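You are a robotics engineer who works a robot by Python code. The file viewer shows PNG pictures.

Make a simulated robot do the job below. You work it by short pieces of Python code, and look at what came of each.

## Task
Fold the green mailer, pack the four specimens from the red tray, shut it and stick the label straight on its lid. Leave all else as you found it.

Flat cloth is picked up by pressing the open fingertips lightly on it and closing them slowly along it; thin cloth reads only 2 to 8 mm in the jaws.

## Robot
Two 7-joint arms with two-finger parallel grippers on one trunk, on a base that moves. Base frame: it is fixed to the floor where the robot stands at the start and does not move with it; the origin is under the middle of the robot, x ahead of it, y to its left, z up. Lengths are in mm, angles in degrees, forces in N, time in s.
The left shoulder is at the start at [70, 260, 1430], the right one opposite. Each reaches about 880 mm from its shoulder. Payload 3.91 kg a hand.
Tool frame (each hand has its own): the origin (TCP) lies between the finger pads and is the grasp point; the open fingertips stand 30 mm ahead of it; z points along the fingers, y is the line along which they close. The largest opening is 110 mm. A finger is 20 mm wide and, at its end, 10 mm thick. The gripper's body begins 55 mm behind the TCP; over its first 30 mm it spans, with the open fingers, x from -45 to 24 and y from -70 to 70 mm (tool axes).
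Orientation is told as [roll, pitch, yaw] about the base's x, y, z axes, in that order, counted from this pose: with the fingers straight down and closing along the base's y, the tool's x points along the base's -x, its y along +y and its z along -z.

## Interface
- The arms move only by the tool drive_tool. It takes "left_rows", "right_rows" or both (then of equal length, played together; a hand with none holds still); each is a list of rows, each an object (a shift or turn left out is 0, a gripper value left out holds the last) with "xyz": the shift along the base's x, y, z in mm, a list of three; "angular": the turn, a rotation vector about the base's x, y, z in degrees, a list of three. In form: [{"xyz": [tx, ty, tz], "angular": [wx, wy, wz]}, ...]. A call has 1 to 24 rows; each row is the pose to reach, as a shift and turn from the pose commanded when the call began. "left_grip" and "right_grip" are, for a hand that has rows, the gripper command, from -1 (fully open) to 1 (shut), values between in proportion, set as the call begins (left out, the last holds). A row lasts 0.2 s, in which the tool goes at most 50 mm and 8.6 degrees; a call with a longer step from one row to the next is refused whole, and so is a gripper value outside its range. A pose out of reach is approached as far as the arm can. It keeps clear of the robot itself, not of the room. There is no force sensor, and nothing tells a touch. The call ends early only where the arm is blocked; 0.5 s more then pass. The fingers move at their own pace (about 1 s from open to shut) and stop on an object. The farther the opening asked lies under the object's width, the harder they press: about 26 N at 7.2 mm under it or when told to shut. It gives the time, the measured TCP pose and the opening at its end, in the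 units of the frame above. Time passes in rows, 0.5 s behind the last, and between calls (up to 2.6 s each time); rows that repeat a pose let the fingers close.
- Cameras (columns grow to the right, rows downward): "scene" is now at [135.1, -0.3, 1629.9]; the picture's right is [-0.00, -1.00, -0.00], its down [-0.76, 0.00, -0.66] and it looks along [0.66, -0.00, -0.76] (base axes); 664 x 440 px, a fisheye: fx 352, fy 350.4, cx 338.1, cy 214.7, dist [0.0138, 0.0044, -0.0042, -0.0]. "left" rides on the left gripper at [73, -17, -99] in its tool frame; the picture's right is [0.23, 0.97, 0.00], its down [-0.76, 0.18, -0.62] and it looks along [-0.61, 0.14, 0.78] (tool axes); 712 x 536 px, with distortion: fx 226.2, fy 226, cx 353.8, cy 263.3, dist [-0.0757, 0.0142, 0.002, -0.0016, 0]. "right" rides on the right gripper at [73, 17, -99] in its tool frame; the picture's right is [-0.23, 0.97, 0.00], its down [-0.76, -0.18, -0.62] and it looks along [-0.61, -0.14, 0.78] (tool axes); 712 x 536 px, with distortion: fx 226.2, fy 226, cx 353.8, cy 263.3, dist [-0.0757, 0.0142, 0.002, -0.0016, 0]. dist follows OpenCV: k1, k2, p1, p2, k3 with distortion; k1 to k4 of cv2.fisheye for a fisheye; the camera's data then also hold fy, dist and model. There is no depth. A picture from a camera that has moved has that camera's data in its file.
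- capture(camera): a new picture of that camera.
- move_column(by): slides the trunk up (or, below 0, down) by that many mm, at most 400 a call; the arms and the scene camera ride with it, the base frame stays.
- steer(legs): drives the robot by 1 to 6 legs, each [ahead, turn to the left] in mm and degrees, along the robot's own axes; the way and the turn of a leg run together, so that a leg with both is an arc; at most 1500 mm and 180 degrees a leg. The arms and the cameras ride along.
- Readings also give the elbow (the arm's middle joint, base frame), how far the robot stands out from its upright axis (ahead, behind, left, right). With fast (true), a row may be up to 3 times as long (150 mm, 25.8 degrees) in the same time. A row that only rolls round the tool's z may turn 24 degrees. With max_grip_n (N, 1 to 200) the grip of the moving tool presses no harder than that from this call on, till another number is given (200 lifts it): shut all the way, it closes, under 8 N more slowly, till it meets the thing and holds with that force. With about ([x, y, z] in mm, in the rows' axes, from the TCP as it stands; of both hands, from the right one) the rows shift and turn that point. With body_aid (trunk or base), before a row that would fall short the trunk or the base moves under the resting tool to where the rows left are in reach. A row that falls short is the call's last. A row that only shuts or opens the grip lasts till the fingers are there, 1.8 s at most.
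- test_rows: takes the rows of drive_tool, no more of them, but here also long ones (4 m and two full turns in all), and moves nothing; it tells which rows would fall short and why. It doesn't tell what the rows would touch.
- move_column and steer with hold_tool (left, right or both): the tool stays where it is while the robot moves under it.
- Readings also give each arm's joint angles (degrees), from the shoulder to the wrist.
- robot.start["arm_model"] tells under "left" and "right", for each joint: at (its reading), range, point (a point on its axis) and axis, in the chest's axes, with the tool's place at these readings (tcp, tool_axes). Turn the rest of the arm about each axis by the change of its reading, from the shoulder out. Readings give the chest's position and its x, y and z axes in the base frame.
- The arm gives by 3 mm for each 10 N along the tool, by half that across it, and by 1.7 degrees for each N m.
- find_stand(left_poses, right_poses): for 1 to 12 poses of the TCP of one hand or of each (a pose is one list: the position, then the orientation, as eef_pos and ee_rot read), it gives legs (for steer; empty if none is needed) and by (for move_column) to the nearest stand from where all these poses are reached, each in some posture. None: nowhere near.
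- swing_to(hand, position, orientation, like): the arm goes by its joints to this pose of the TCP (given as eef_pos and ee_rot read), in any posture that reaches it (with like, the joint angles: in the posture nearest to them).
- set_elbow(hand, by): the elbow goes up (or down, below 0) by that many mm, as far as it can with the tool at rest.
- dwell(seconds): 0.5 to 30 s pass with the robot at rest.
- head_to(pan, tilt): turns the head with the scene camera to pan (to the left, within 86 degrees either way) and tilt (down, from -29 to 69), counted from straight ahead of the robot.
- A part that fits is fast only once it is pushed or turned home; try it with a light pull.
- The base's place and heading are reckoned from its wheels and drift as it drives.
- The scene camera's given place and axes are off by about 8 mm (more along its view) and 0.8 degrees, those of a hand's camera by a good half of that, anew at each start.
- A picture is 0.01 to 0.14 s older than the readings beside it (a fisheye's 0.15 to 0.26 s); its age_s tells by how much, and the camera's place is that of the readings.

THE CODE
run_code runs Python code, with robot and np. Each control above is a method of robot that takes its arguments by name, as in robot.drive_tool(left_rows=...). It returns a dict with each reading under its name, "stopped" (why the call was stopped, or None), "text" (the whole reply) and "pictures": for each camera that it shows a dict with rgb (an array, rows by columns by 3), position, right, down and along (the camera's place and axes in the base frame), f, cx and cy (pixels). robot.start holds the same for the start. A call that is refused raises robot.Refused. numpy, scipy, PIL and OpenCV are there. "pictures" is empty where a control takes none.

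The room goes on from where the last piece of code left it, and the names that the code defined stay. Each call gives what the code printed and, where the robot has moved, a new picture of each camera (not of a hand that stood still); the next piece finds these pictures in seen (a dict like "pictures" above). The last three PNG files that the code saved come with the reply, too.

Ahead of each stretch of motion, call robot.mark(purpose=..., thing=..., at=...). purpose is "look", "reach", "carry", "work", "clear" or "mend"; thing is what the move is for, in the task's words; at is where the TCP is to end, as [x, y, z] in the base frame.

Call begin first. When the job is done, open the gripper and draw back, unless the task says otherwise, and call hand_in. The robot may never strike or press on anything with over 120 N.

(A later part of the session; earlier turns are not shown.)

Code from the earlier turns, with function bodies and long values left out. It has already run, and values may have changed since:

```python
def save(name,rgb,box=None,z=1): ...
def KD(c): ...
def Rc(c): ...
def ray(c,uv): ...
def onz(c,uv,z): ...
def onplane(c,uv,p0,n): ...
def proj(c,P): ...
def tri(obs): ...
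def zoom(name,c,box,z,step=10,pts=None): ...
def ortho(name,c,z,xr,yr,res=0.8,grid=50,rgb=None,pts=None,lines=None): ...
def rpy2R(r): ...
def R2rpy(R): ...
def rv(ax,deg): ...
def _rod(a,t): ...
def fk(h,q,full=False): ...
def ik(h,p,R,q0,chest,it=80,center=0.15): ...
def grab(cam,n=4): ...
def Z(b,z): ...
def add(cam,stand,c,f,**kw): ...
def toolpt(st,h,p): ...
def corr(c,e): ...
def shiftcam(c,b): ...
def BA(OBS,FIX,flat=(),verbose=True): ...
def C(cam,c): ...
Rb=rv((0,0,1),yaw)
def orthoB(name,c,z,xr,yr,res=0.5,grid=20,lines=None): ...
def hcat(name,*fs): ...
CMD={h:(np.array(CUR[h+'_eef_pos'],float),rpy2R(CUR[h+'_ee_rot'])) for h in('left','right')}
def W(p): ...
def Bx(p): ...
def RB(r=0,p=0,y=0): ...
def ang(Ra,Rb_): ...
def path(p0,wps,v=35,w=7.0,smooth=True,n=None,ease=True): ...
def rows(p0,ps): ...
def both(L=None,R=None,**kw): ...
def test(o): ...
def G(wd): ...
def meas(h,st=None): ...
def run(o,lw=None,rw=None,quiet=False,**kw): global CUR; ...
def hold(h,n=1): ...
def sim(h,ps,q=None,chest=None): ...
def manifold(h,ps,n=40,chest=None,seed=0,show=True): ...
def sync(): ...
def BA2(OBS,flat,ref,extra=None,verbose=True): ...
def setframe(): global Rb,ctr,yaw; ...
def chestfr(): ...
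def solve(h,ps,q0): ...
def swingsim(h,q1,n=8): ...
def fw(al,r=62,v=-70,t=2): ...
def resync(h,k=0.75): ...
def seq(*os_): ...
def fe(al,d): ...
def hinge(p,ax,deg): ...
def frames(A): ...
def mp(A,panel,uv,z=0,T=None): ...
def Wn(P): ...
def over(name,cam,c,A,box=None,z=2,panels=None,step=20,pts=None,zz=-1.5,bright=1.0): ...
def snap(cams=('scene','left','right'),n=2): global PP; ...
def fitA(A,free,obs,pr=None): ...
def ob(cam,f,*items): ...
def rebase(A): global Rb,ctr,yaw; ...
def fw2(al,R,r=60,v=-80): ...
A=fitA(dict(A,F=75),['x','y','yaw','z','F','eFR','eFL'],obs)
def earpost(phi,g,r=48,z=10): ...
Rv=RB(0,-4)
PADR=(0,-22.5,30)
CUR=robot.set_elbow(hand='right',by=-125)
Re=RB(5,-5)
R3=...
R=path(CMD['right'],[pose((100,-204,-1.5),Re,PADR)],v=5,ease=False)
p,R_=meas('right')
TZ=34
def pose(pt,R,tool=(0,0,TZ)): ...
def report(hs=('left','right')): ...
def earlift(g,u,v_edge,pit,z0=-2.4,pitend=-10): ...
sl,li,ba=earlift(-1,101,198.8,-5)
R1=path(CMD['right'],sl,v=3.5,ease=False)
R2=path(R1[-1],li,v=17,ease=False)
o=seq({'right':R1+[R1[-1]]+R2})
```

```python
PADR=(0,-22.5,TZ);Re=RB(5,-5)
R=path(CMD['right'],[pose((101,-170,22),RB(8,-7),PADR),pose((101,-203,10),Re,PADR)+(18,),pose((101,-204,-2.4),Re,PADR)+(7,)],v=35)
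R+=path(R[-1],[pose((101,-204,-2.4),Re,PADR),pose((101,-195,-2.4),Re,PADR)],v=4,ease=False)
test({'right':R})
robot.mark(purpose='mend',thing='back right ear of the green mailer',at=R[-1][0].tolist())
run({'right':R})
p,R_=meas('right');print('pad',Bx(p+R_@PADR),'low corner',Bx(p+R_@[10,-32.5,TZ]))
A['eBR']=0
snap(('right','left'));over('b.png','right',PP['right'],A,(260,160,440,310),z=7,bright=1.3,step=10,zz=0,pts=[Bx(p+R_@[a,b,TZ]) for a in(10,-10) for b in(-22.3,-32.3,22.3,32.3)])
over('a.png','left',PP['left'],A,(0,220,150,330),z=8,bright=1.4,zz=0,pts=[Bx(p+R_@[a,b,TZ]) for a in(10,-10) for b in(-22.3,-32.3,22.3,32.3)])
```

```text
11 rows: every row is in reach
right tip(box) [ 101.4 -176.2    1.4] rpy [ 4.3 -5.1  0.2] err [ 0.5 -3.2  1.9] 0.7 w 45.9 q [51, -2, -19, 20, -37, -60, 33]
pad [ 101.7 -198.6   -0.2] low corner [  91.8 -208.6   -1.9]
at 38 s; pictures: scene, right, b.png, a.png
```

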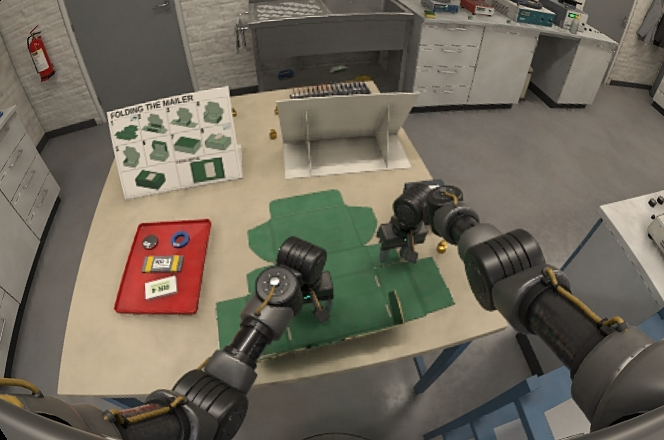

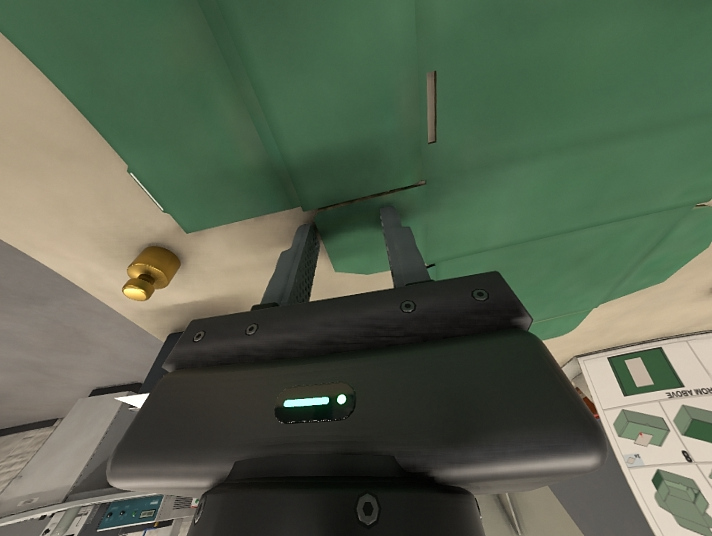

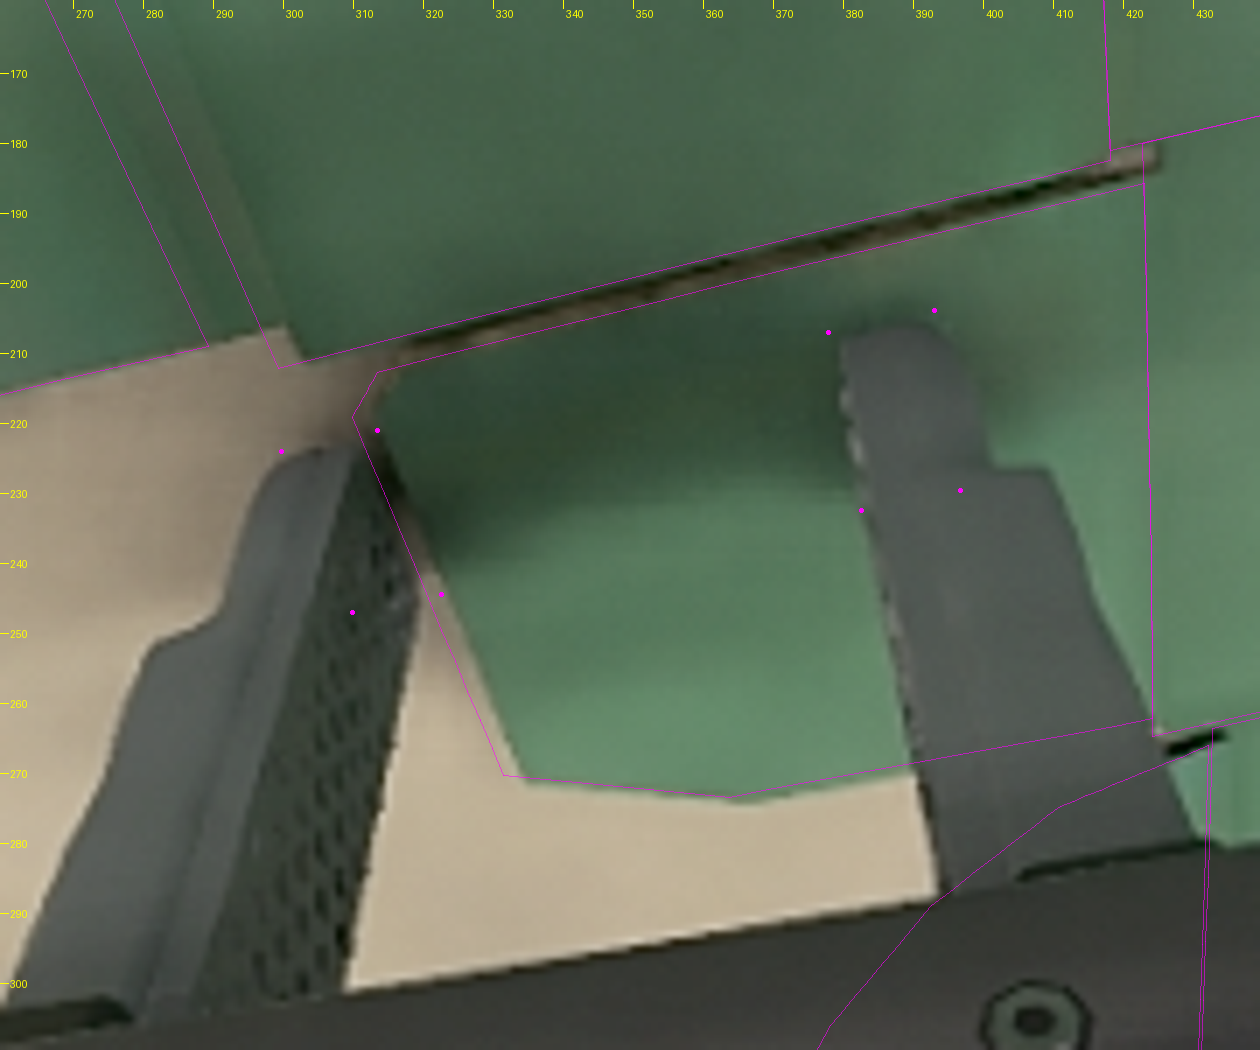

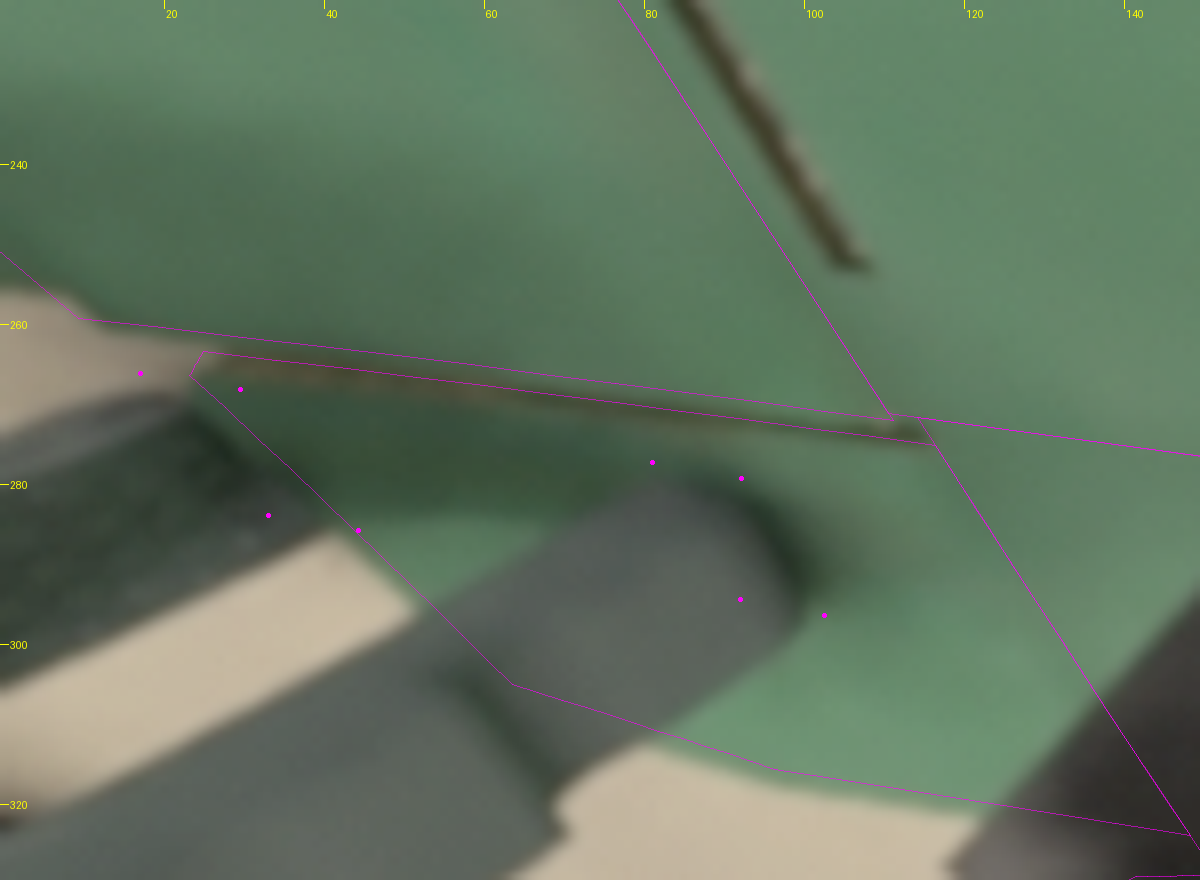

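```python
R=path(CMD['right'],[pose((101,-190.5,-2.2),Re,PADR)],v=3,ease=False)
R+=[R[-1]]+path(R[-1],[pose((101,-190.3,1),Re,PADR),pose((101,-189.5,11),Re,PADR),pose((101,-186,24),RB(7,-5),PADR)],v=5,ease=False)
robot.mark(purpose='work',thing='back right ear of the green mailer',at=R[-1][0].tolist())
run({'right':R})
p,R_=meas('right');print('pad',Bx(p+R_@PADR))
A['eBR']=19
snap(('right','left'));over('b.png','right',PP['right'],A,(260,140,460,310),z=6,bright=1.3,step=10,zz=0)
over('a.png','left',PP['left'],A,(0,180,200,330),z=6,bright=1.4,zz=0)
```

```text
right tip(box) [ 101.6 -168.3   26.5] rpy [ 6.5 -5.1 -0.2] err [ 0.7 -4.3 -0.2] 0.5 w 45.9 q [50, -1, -16, 28, -47, -65, 41]
pad [ 101.7 -190.6   23.9]
at 40 s; pictures: scene, right, b.png, a.png
```

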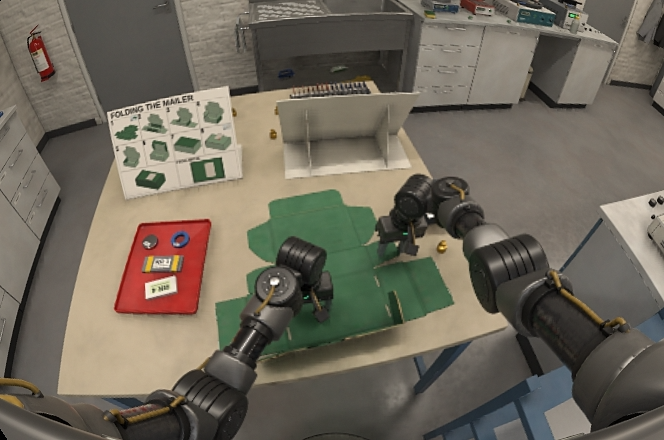

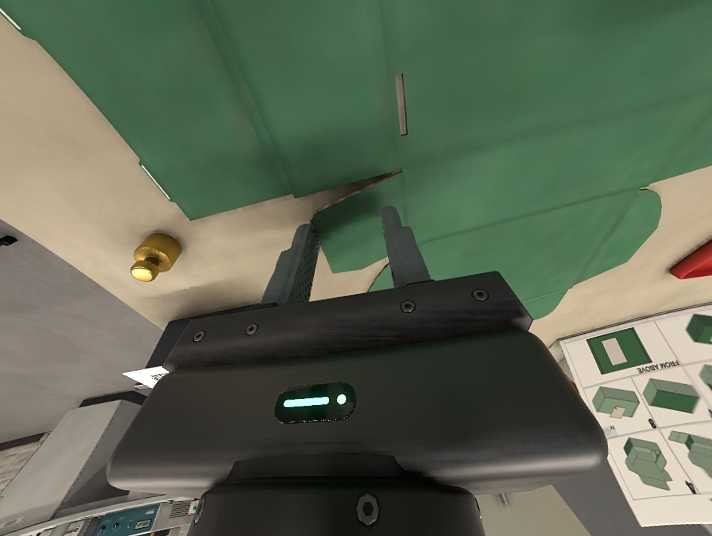

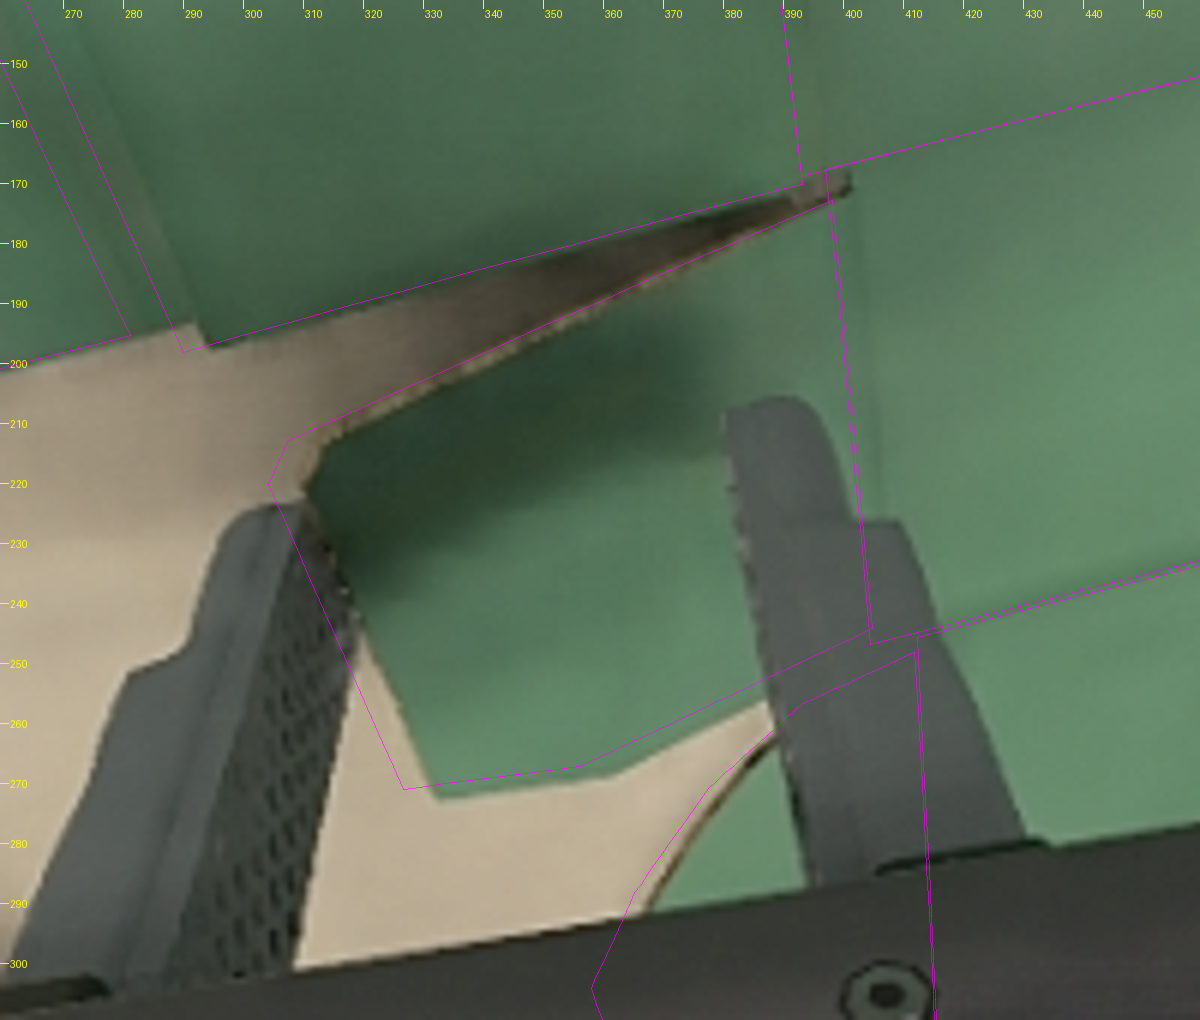

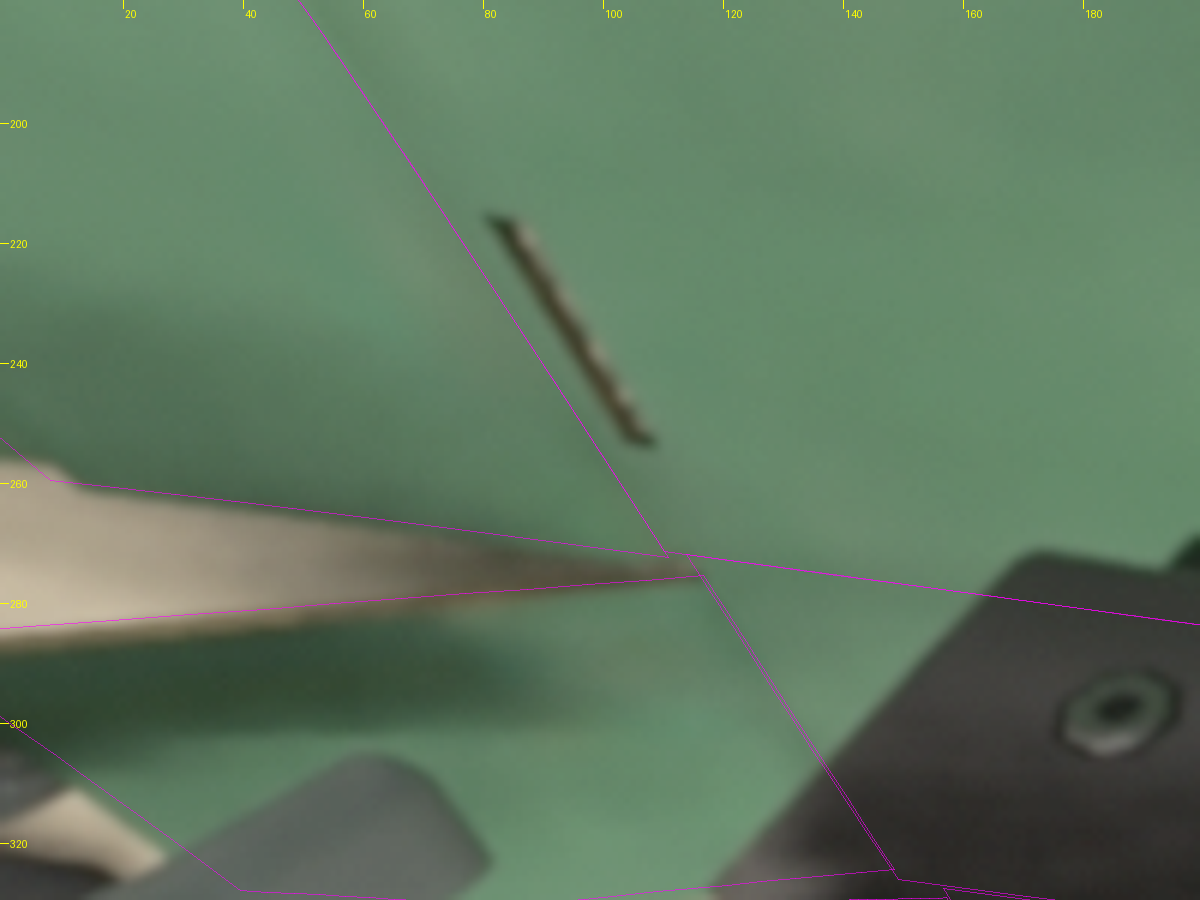

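```python
def earpts(g,u,pit=-5,pitend=-10):
    PAD=(0,g*22.5,TZ);f=lambda vv,z,roll,pt=pit:pose((u,g*vv,z),RB(-g*roll,pt),PAD)
    def Fc(ph,r,dz=0):
        a=np.radians(ph);return np.array([121+r*np.cos(a)+1.5*np.sin(a),-1.5+r*np.sin(a)-1.5*np.cos(a)+dz])
    up=[f(179,37,11)+(9,),f(168,47,15)+(13,),f(148,54,20)+(16,),f(*Fc(90,55),20,pitend),f(*Fc(120,52),20,pitend),f(*Fc(148,50),18,pitend)+(13,),f(*Fc(171,50,1.5),14,pitend)+(9,)]
    back=[f(*Fc(145,50),18,pitend),f(*Fc(115,53),20,pitend),f(*Fc(85,60),20,pitend)]
    return up,back
up,ba=earpts(-1,101)
R=path(CMD['right'],up,v=18,ease=False);test({'right':R})
robot.mark(purpose='work',thing='back right ear of the green mailer',at=R[-1][0].tolist())
run({'right':R})
A['eBR']=168
snap(('right',));over('b.png','right',PP['right'],A,(100,0,712,330),z=2.3,bright=1.2)
```

```text
12 rows: every row is in reach
right tip(box) [ 99.8 -47.9  14.4] rpy [ 13.8 -10.3  -0.2] err [-0.5  2.3 -0.2] 0.4 w 44.9 q [43, -7, -18, 37, -45, -60, 46]
at 43 s; pictures: scene, right, b.png
```

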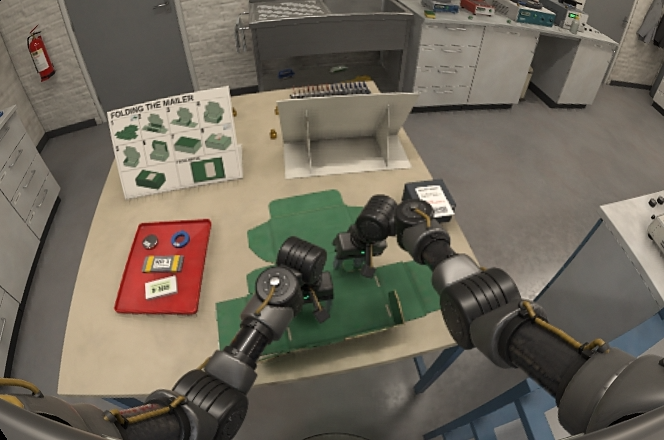

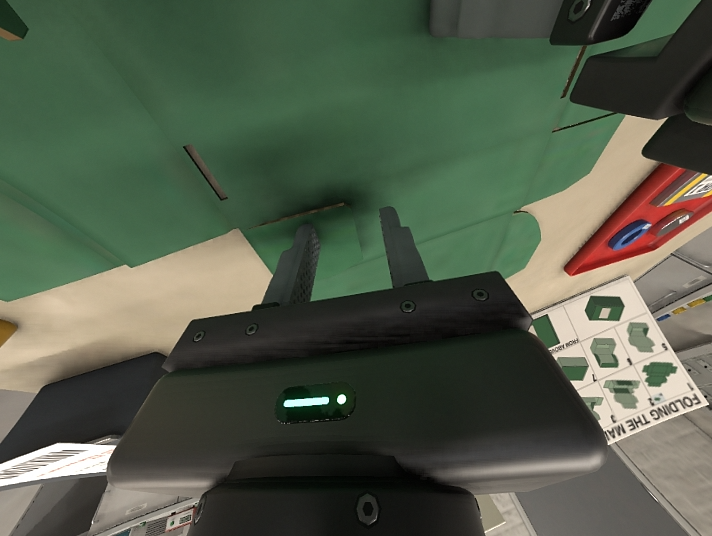

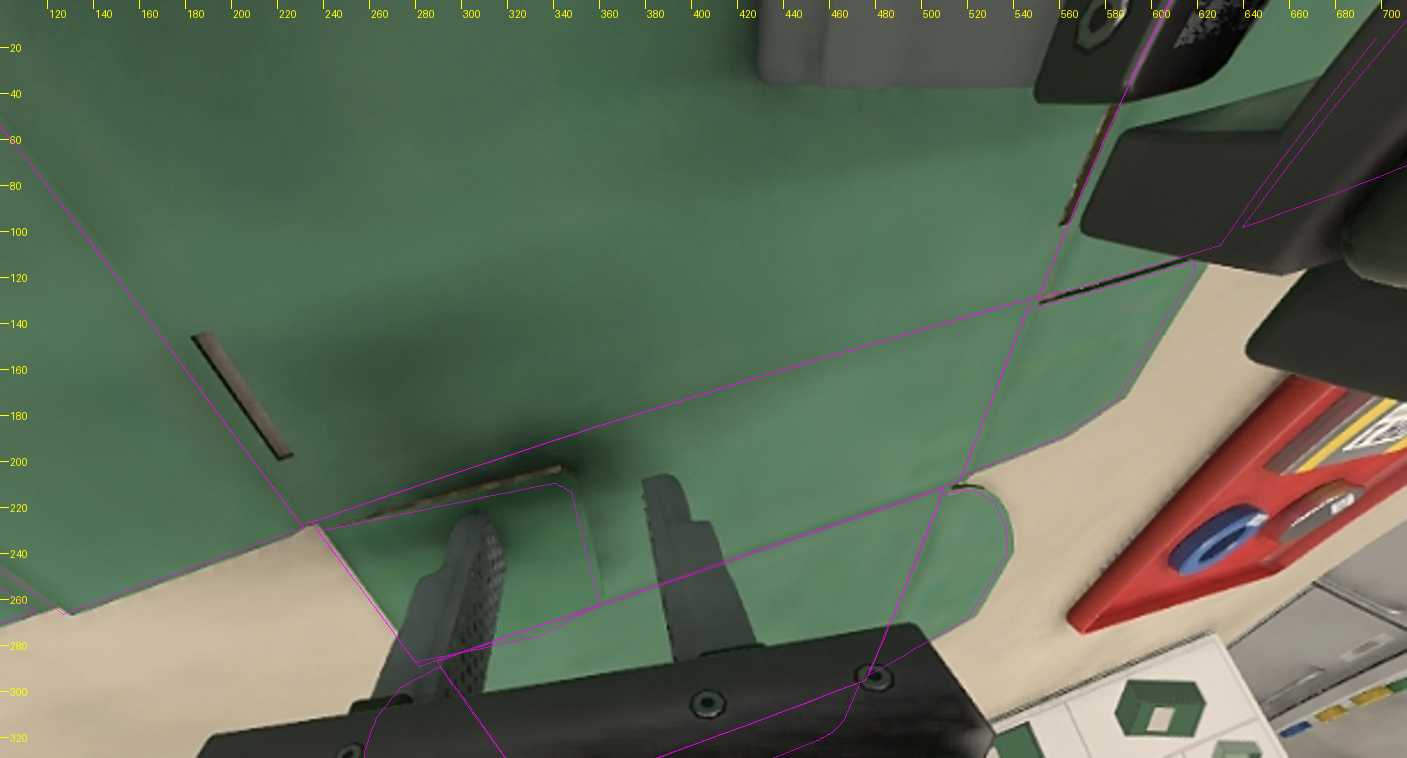

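```python
PW=lambda g:(0,g*35,TZ)
fR=lambda u,v,z,roll,pit:pose((u,v,z),RB(roll,pit),PW(-1))
R=path(CMD['right'],[fR(101,-88,28,18,-10),fR(99,-113,50,20,-10),fR(85,-140,56,20,-10),fR(48,-175,52,16,-8),fR(12,-260,30,8,-3),fR(0,-293,8,4,-1)+(16,)],v=26)
test({'right':R})
robot.mark(purpose='reach',thing='right side wall of the green mailer',at=R[-1][0].tolist())
run({'right':R},rw=70)
A['eBR']=88
snap();over('b.png','right',PP['right'],A,(100,0,712,330),z=2.3,bright=1.2,zz=0);over('a.png','scene',PP['scene'],A,(200,170,480,400),z=5,bright=1.2)
```

```text
13 rows: every row is in reach
right tip(box) [  -0.6 -256.7    9.3] rpy [ 3.7 -1.   0. ] err [-0.5  1.6 -1.1] 0.3 w 69.8 q [34, 5, 6, 54, -65, -86, 42]
at 47 s; pictures: scene, right, b.png, a.png
```

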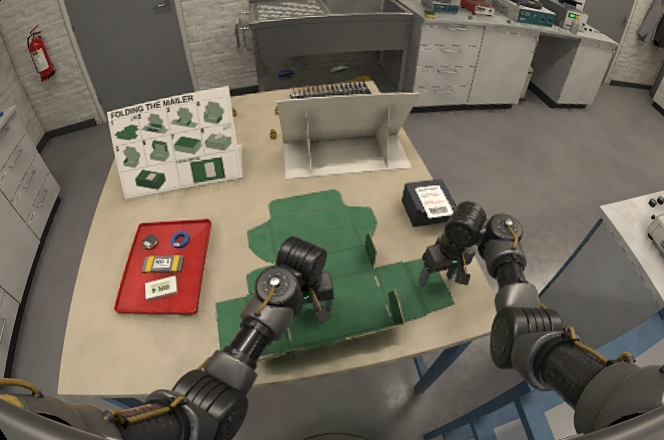

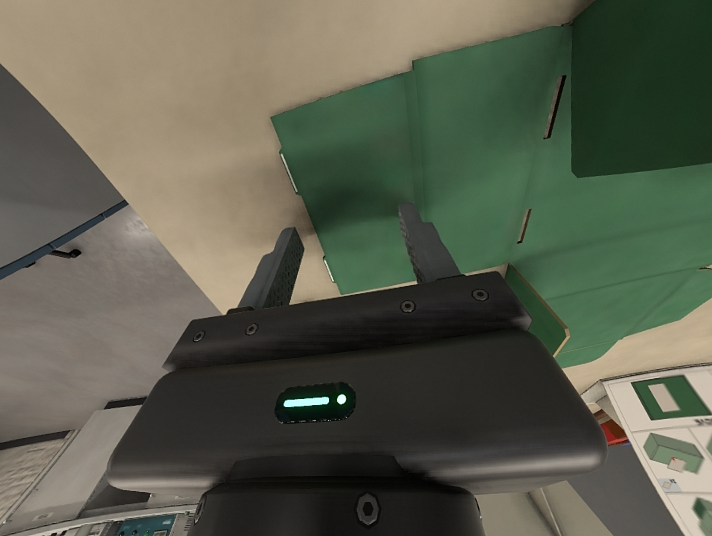

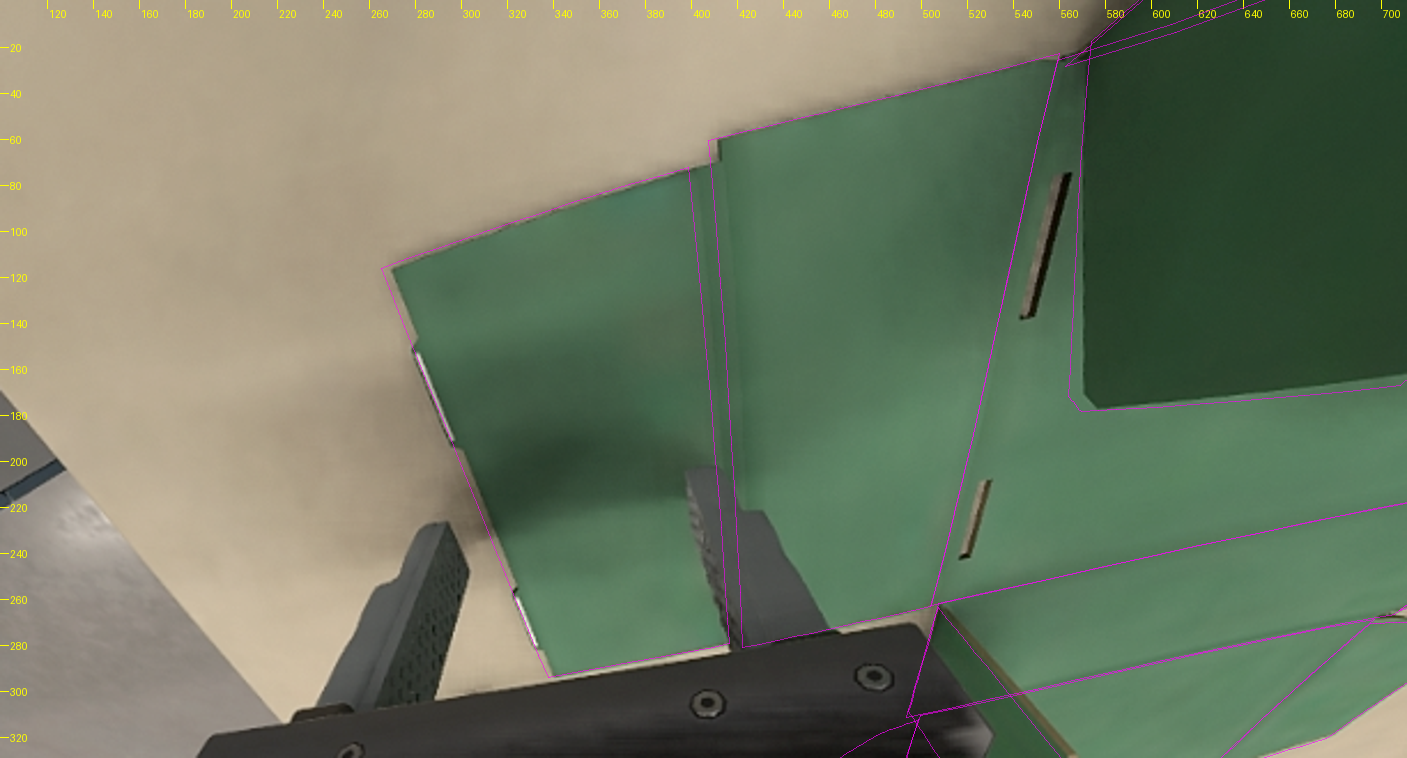

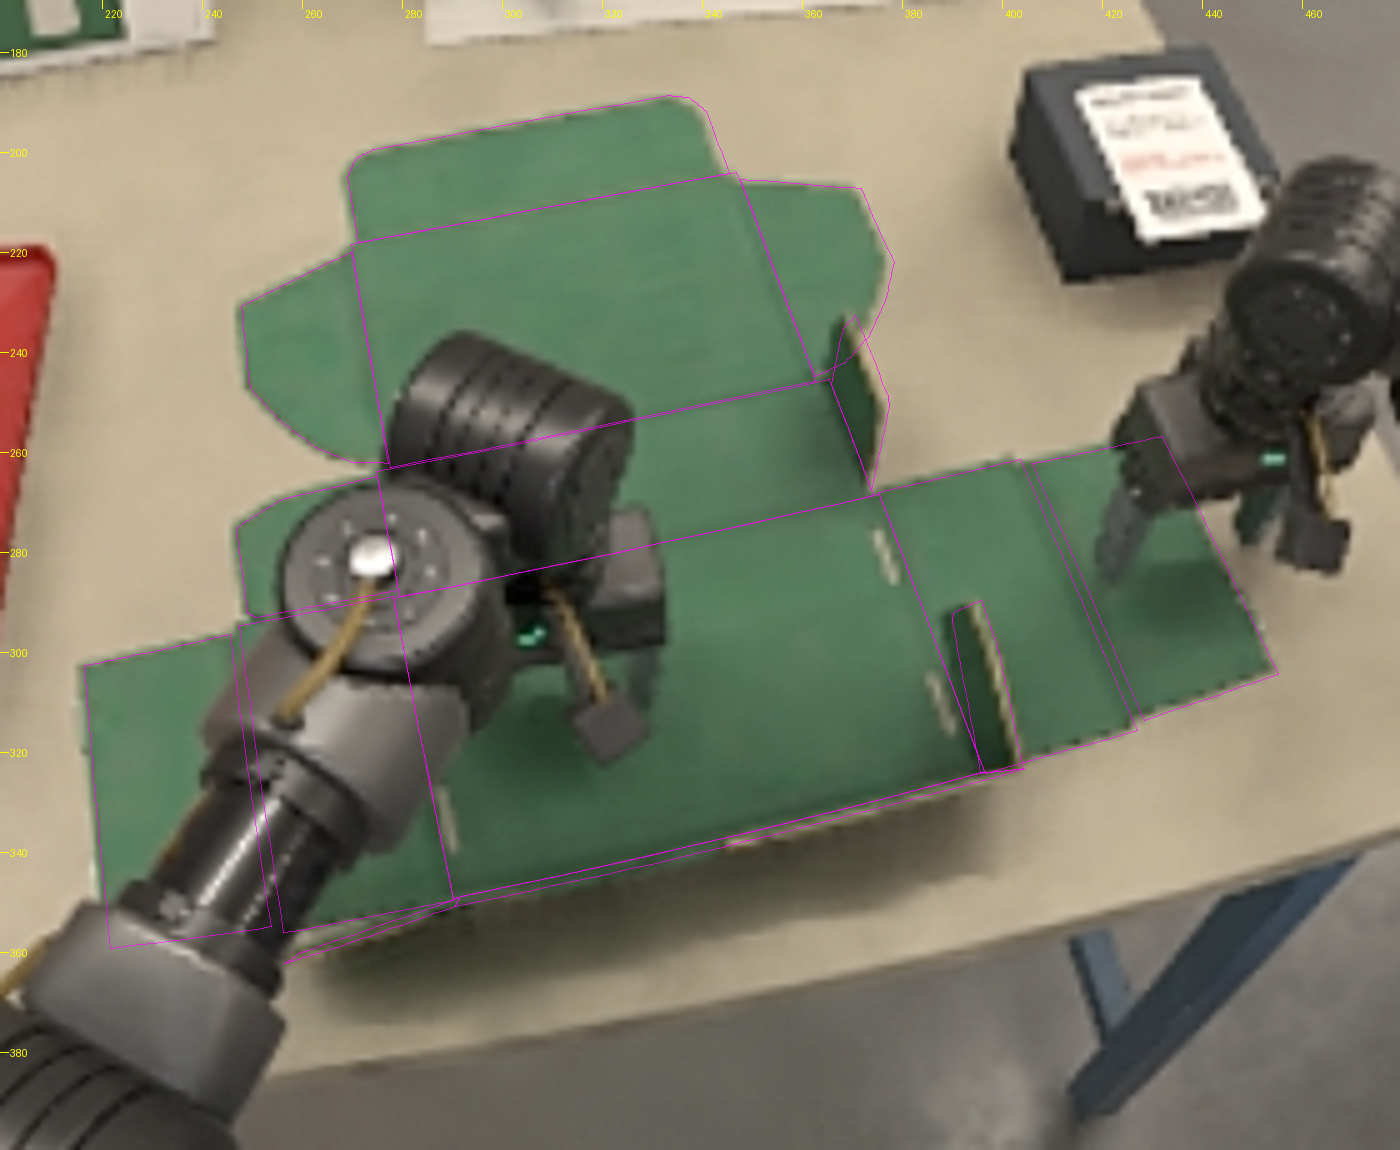

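```python
e=-278.8
R=path(CMD['right'],[fR(0,-290,-2,4,-1)],v=6,ease=False)
R+=path(R[-1],[fR(0,e,-2,4,-1)],v=4,ease=False);R+=[R[-1]]
R+=path(R[-1],[fR(0,e+.2,1.5,4,-1)+(3.5,),fR(0,e+1.5,12,5,-1),fR(0,e+5,25,8,-2)],v=6,ease=False)
test({'right':R})
robot.mark(purpose='work',thing='right side wall of the green mailer',at=R[-1][0].tolist())
run({'right':R})
A.update(eBR=92,eFR=88,y=1.5,sR=10,iR=10)
snap(('right',));over('b.png','right',PP['right'],A,(100,0,712,330),z=2.3,bright=1.2,zz=0)
```

```text
12 rows: every row is in reach
right tip(box) [   0.3 -240.6   31.6] rpy [ 7.1 -1.8 -0.4] err [ 0.5 -0.9  1.8] 1.0 w 71.1 q [34, -1, 19, 57, -71, -94, 42]
at 50 s; pictures: scene, right, b.png
```

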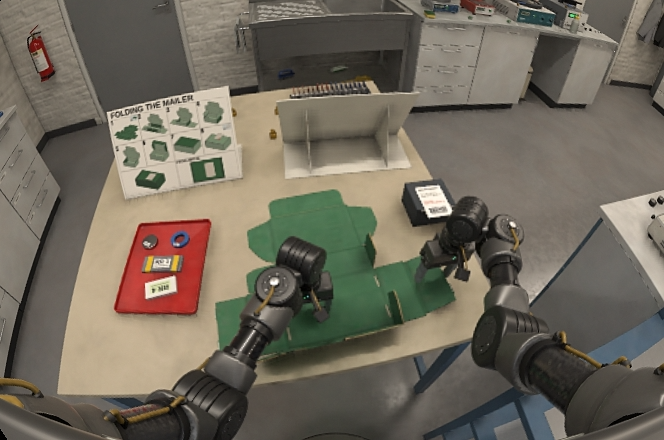

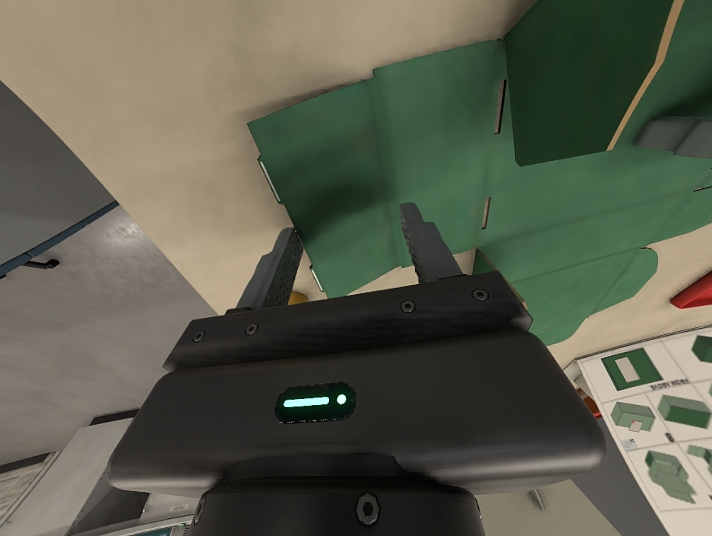

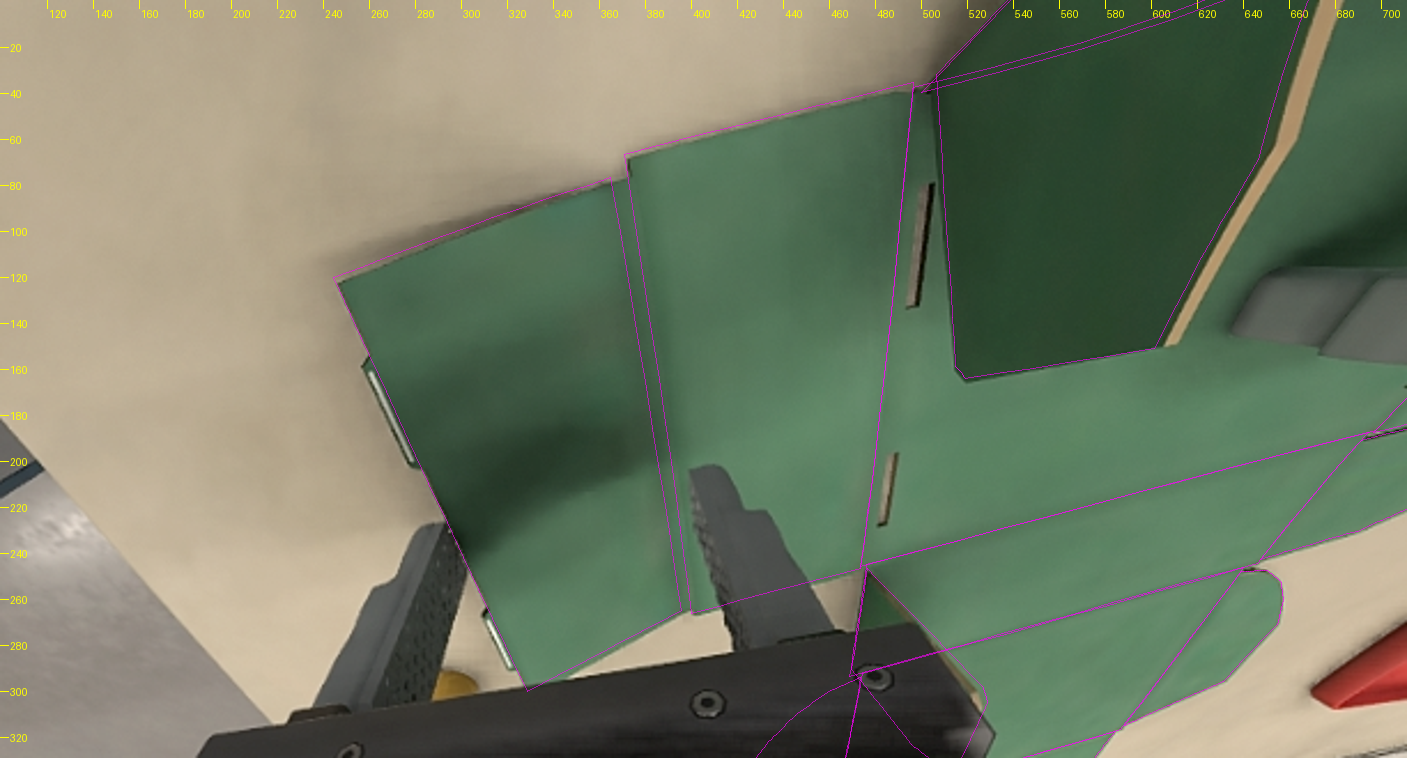

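```python
def wingpts(g,u=0,dv=0):
    f=lambda v,z,roll,pit:pose((u,g*(v-dv),z),RB(-g*roll,pit),PW(g))
    up=[f(265,41,18,-4)+(10,),f(248,51,28,-7),f(220,64,30,-10),f(194,88,30,-14),f(161,104,28,-17),f(132,108,25,-19)+(14,)]
    back=[f(165,106,25,-17),f(200,96,22,-14),f(235,80,18,-12)]
    return up,back
up,ba=wingpts(-1)
R=path(CMD['right'],up,v=20,ease=False);test({'right':R});sim('right',R)
```

```text
11 rows: every row is in reach
right end q [  17.  -23.   13.   99.   17. -105.  -42.] min margin 0 max err 63.9
at 50 s; pictures: scene
```

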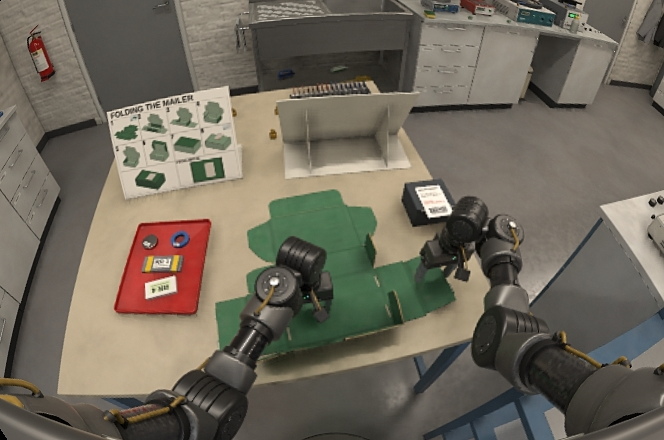

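```python
robot.mark(purpose='work',thing='right side wall of the green mailer',at=R[-1][0].tolist())
run({'right':R})
A.update(oR=70,sR=24,iR=24)
snap(('right','scene'));over('b.png','right',PP['right'],A,(100,0,712,330),z=2.3,bright=1.2,zz=0);over('a.png','scene',PP['scene'],A,(200,170,480,400),z=5,bright=1.2)
```

```text
right tip(box) [  -5.  -101.1  123.3] rpy [ 24.9 -19.2  -0.3] err [-0.4 -0.8  1.3] 0.4 w 69.7 q [22, -9, -13, 92, 74, -112, -73]
at 55 s; pictures: scene, right, b.png, a.png
```

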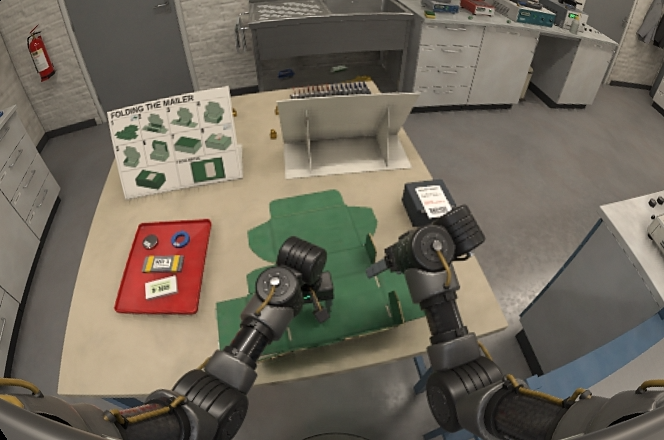

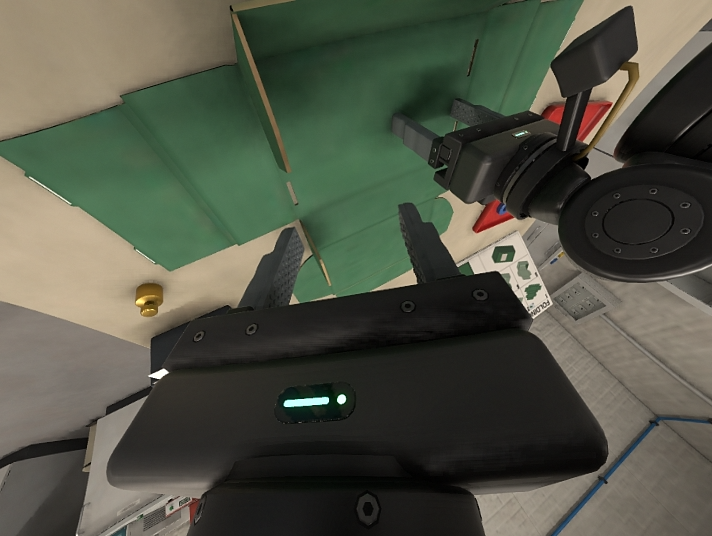

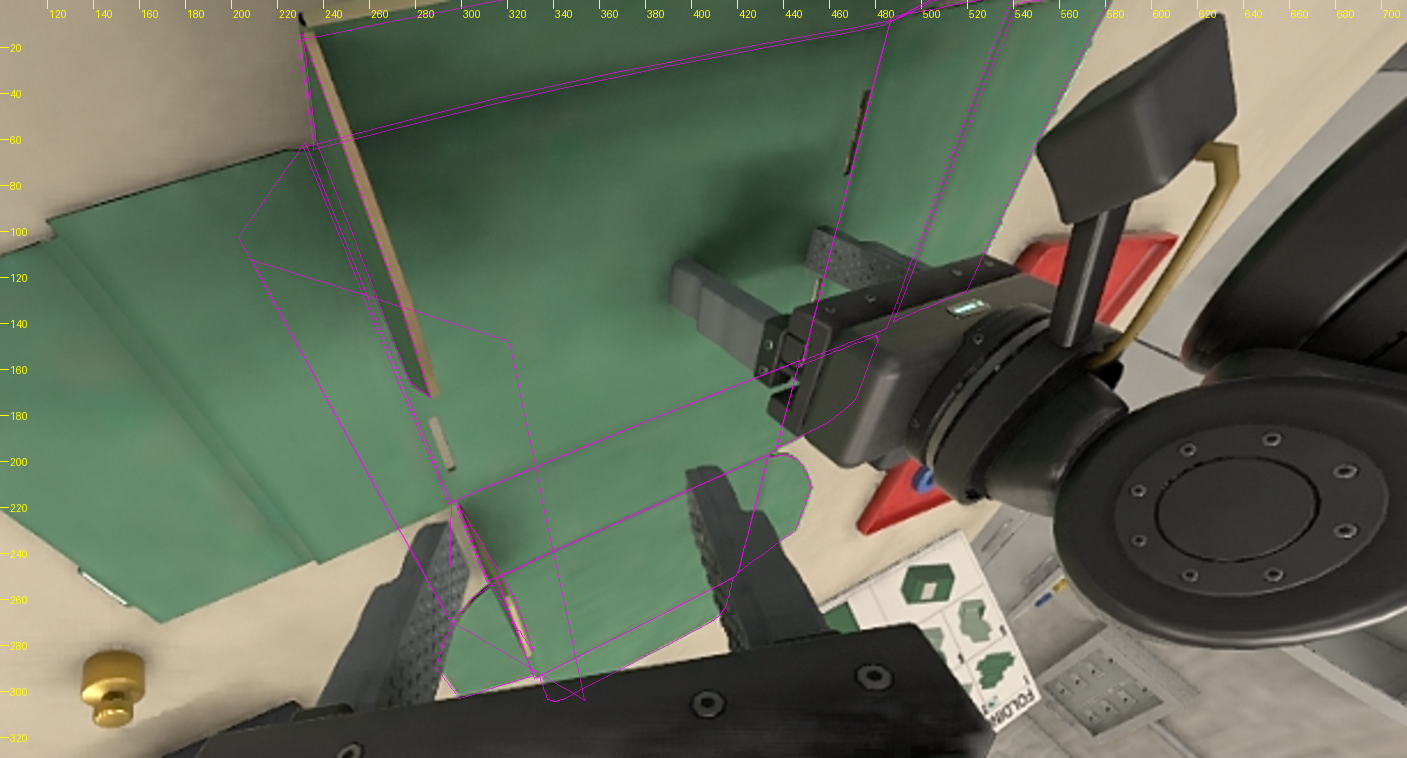

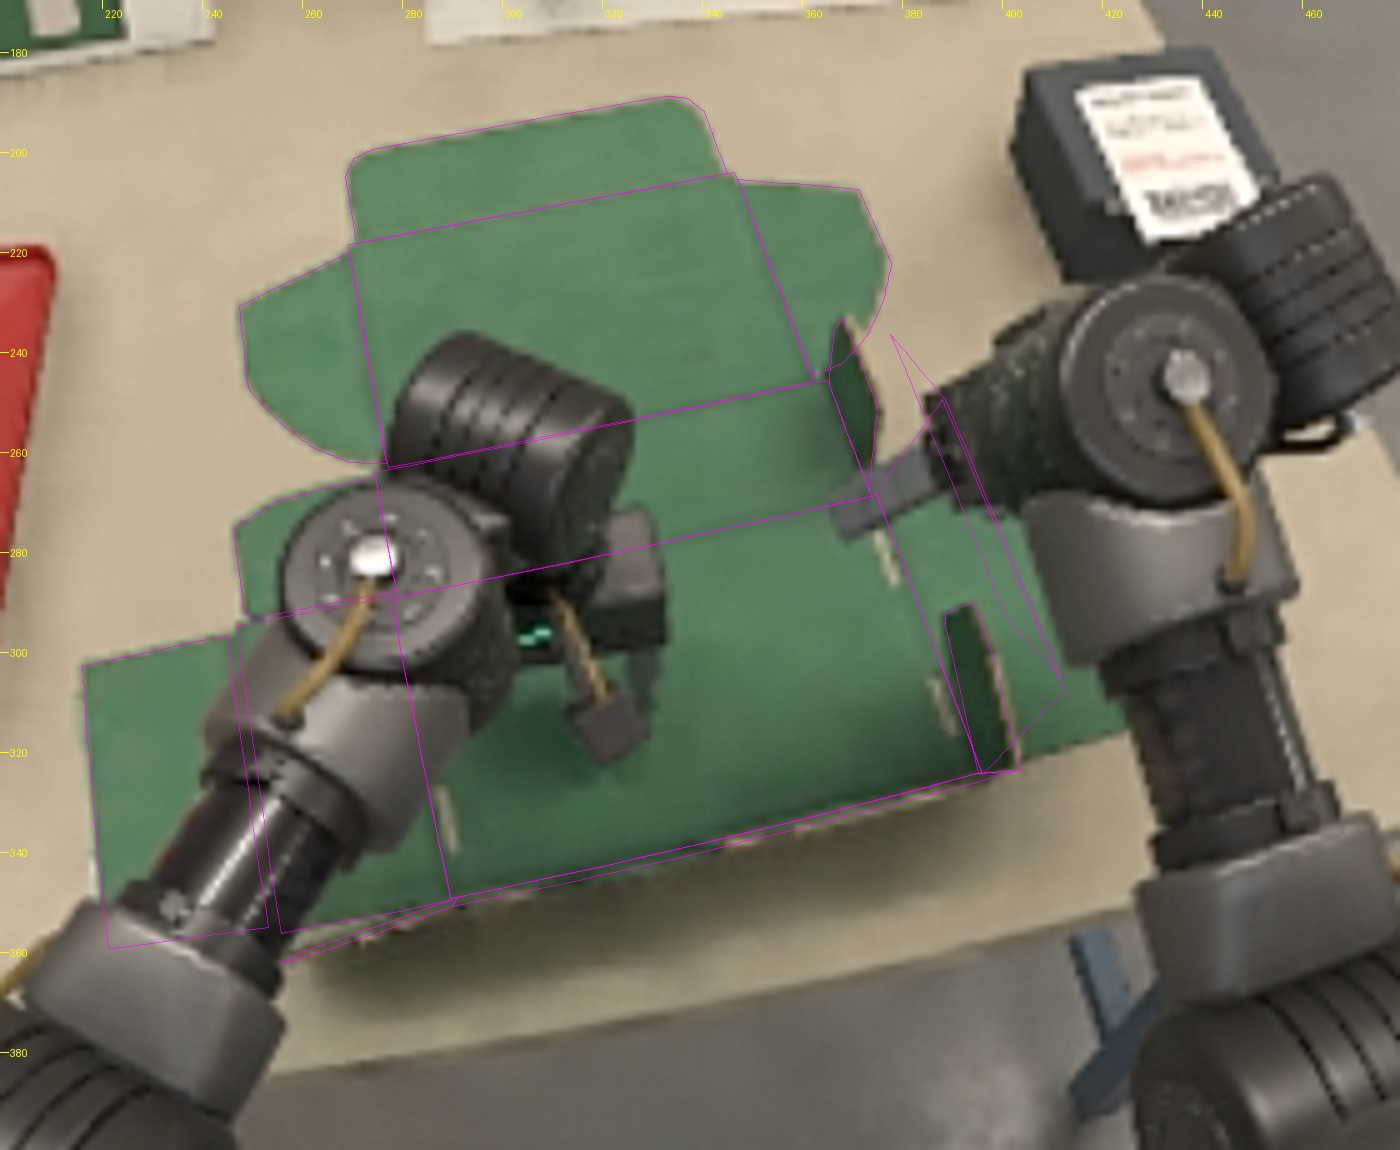

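```python
ident=Z((0,0),1)
zoom('c.png',C('right',PP['right']),(0,60,260,290),5,10)
rr=Z((100,0),2.3)
obs=ob('right',rr,('iR',(75.3,-285.7),0,(161,624)),('oR',(82,-204.7),0,(319,564)),('oR',(-82,-204.7),0,(47,220)),('base',(60,-119.6),0,(452,468)),('base',(26,-119.6),0,(434,420)),('base',(-60,119.6),0,(866,93)),('base',(-26,119.6),0,(848,175)),('eFR',(-140,-200),-1.5,(433,396)),('F',(-157,-123),-1.5,(305,30)),('eBR',(140,-200),-1.5,(530,658)))
obs+=[('right',PP['right'],'iR',(-75.3,-285.7),0,(-1,141))]
A=fitA(dict(A,oR=0,sR=5,iR=5),['x','y','yaw','z','oR','iR','F','eFR','eBR'],obs)
print(mp(A,'iR',[(0,-285.7)],-3))
```

```text
{'x': 1.8, 'y': 3.7, 'yaw': 0.1, 'z': 0.3, 'oR': -0.8, 'iR': -10.6, 'F': 65.4, 'eFR': 87.8, 'eBR': 88.8} res [[1.6, -5.9], [0.4, -0.4], [2.1, 2.4], [0.8, 1.8], [-0.1, -0.5], [0.0, -0.8], [-1.3, 0.6], [0.3, 1.5], [-0.2, -0.2], [-0.3, -0.9], [-2.2, -0.3]]
[[   2.3 -281.3  -11.8]]
at 55 s; pictures: c.png
```

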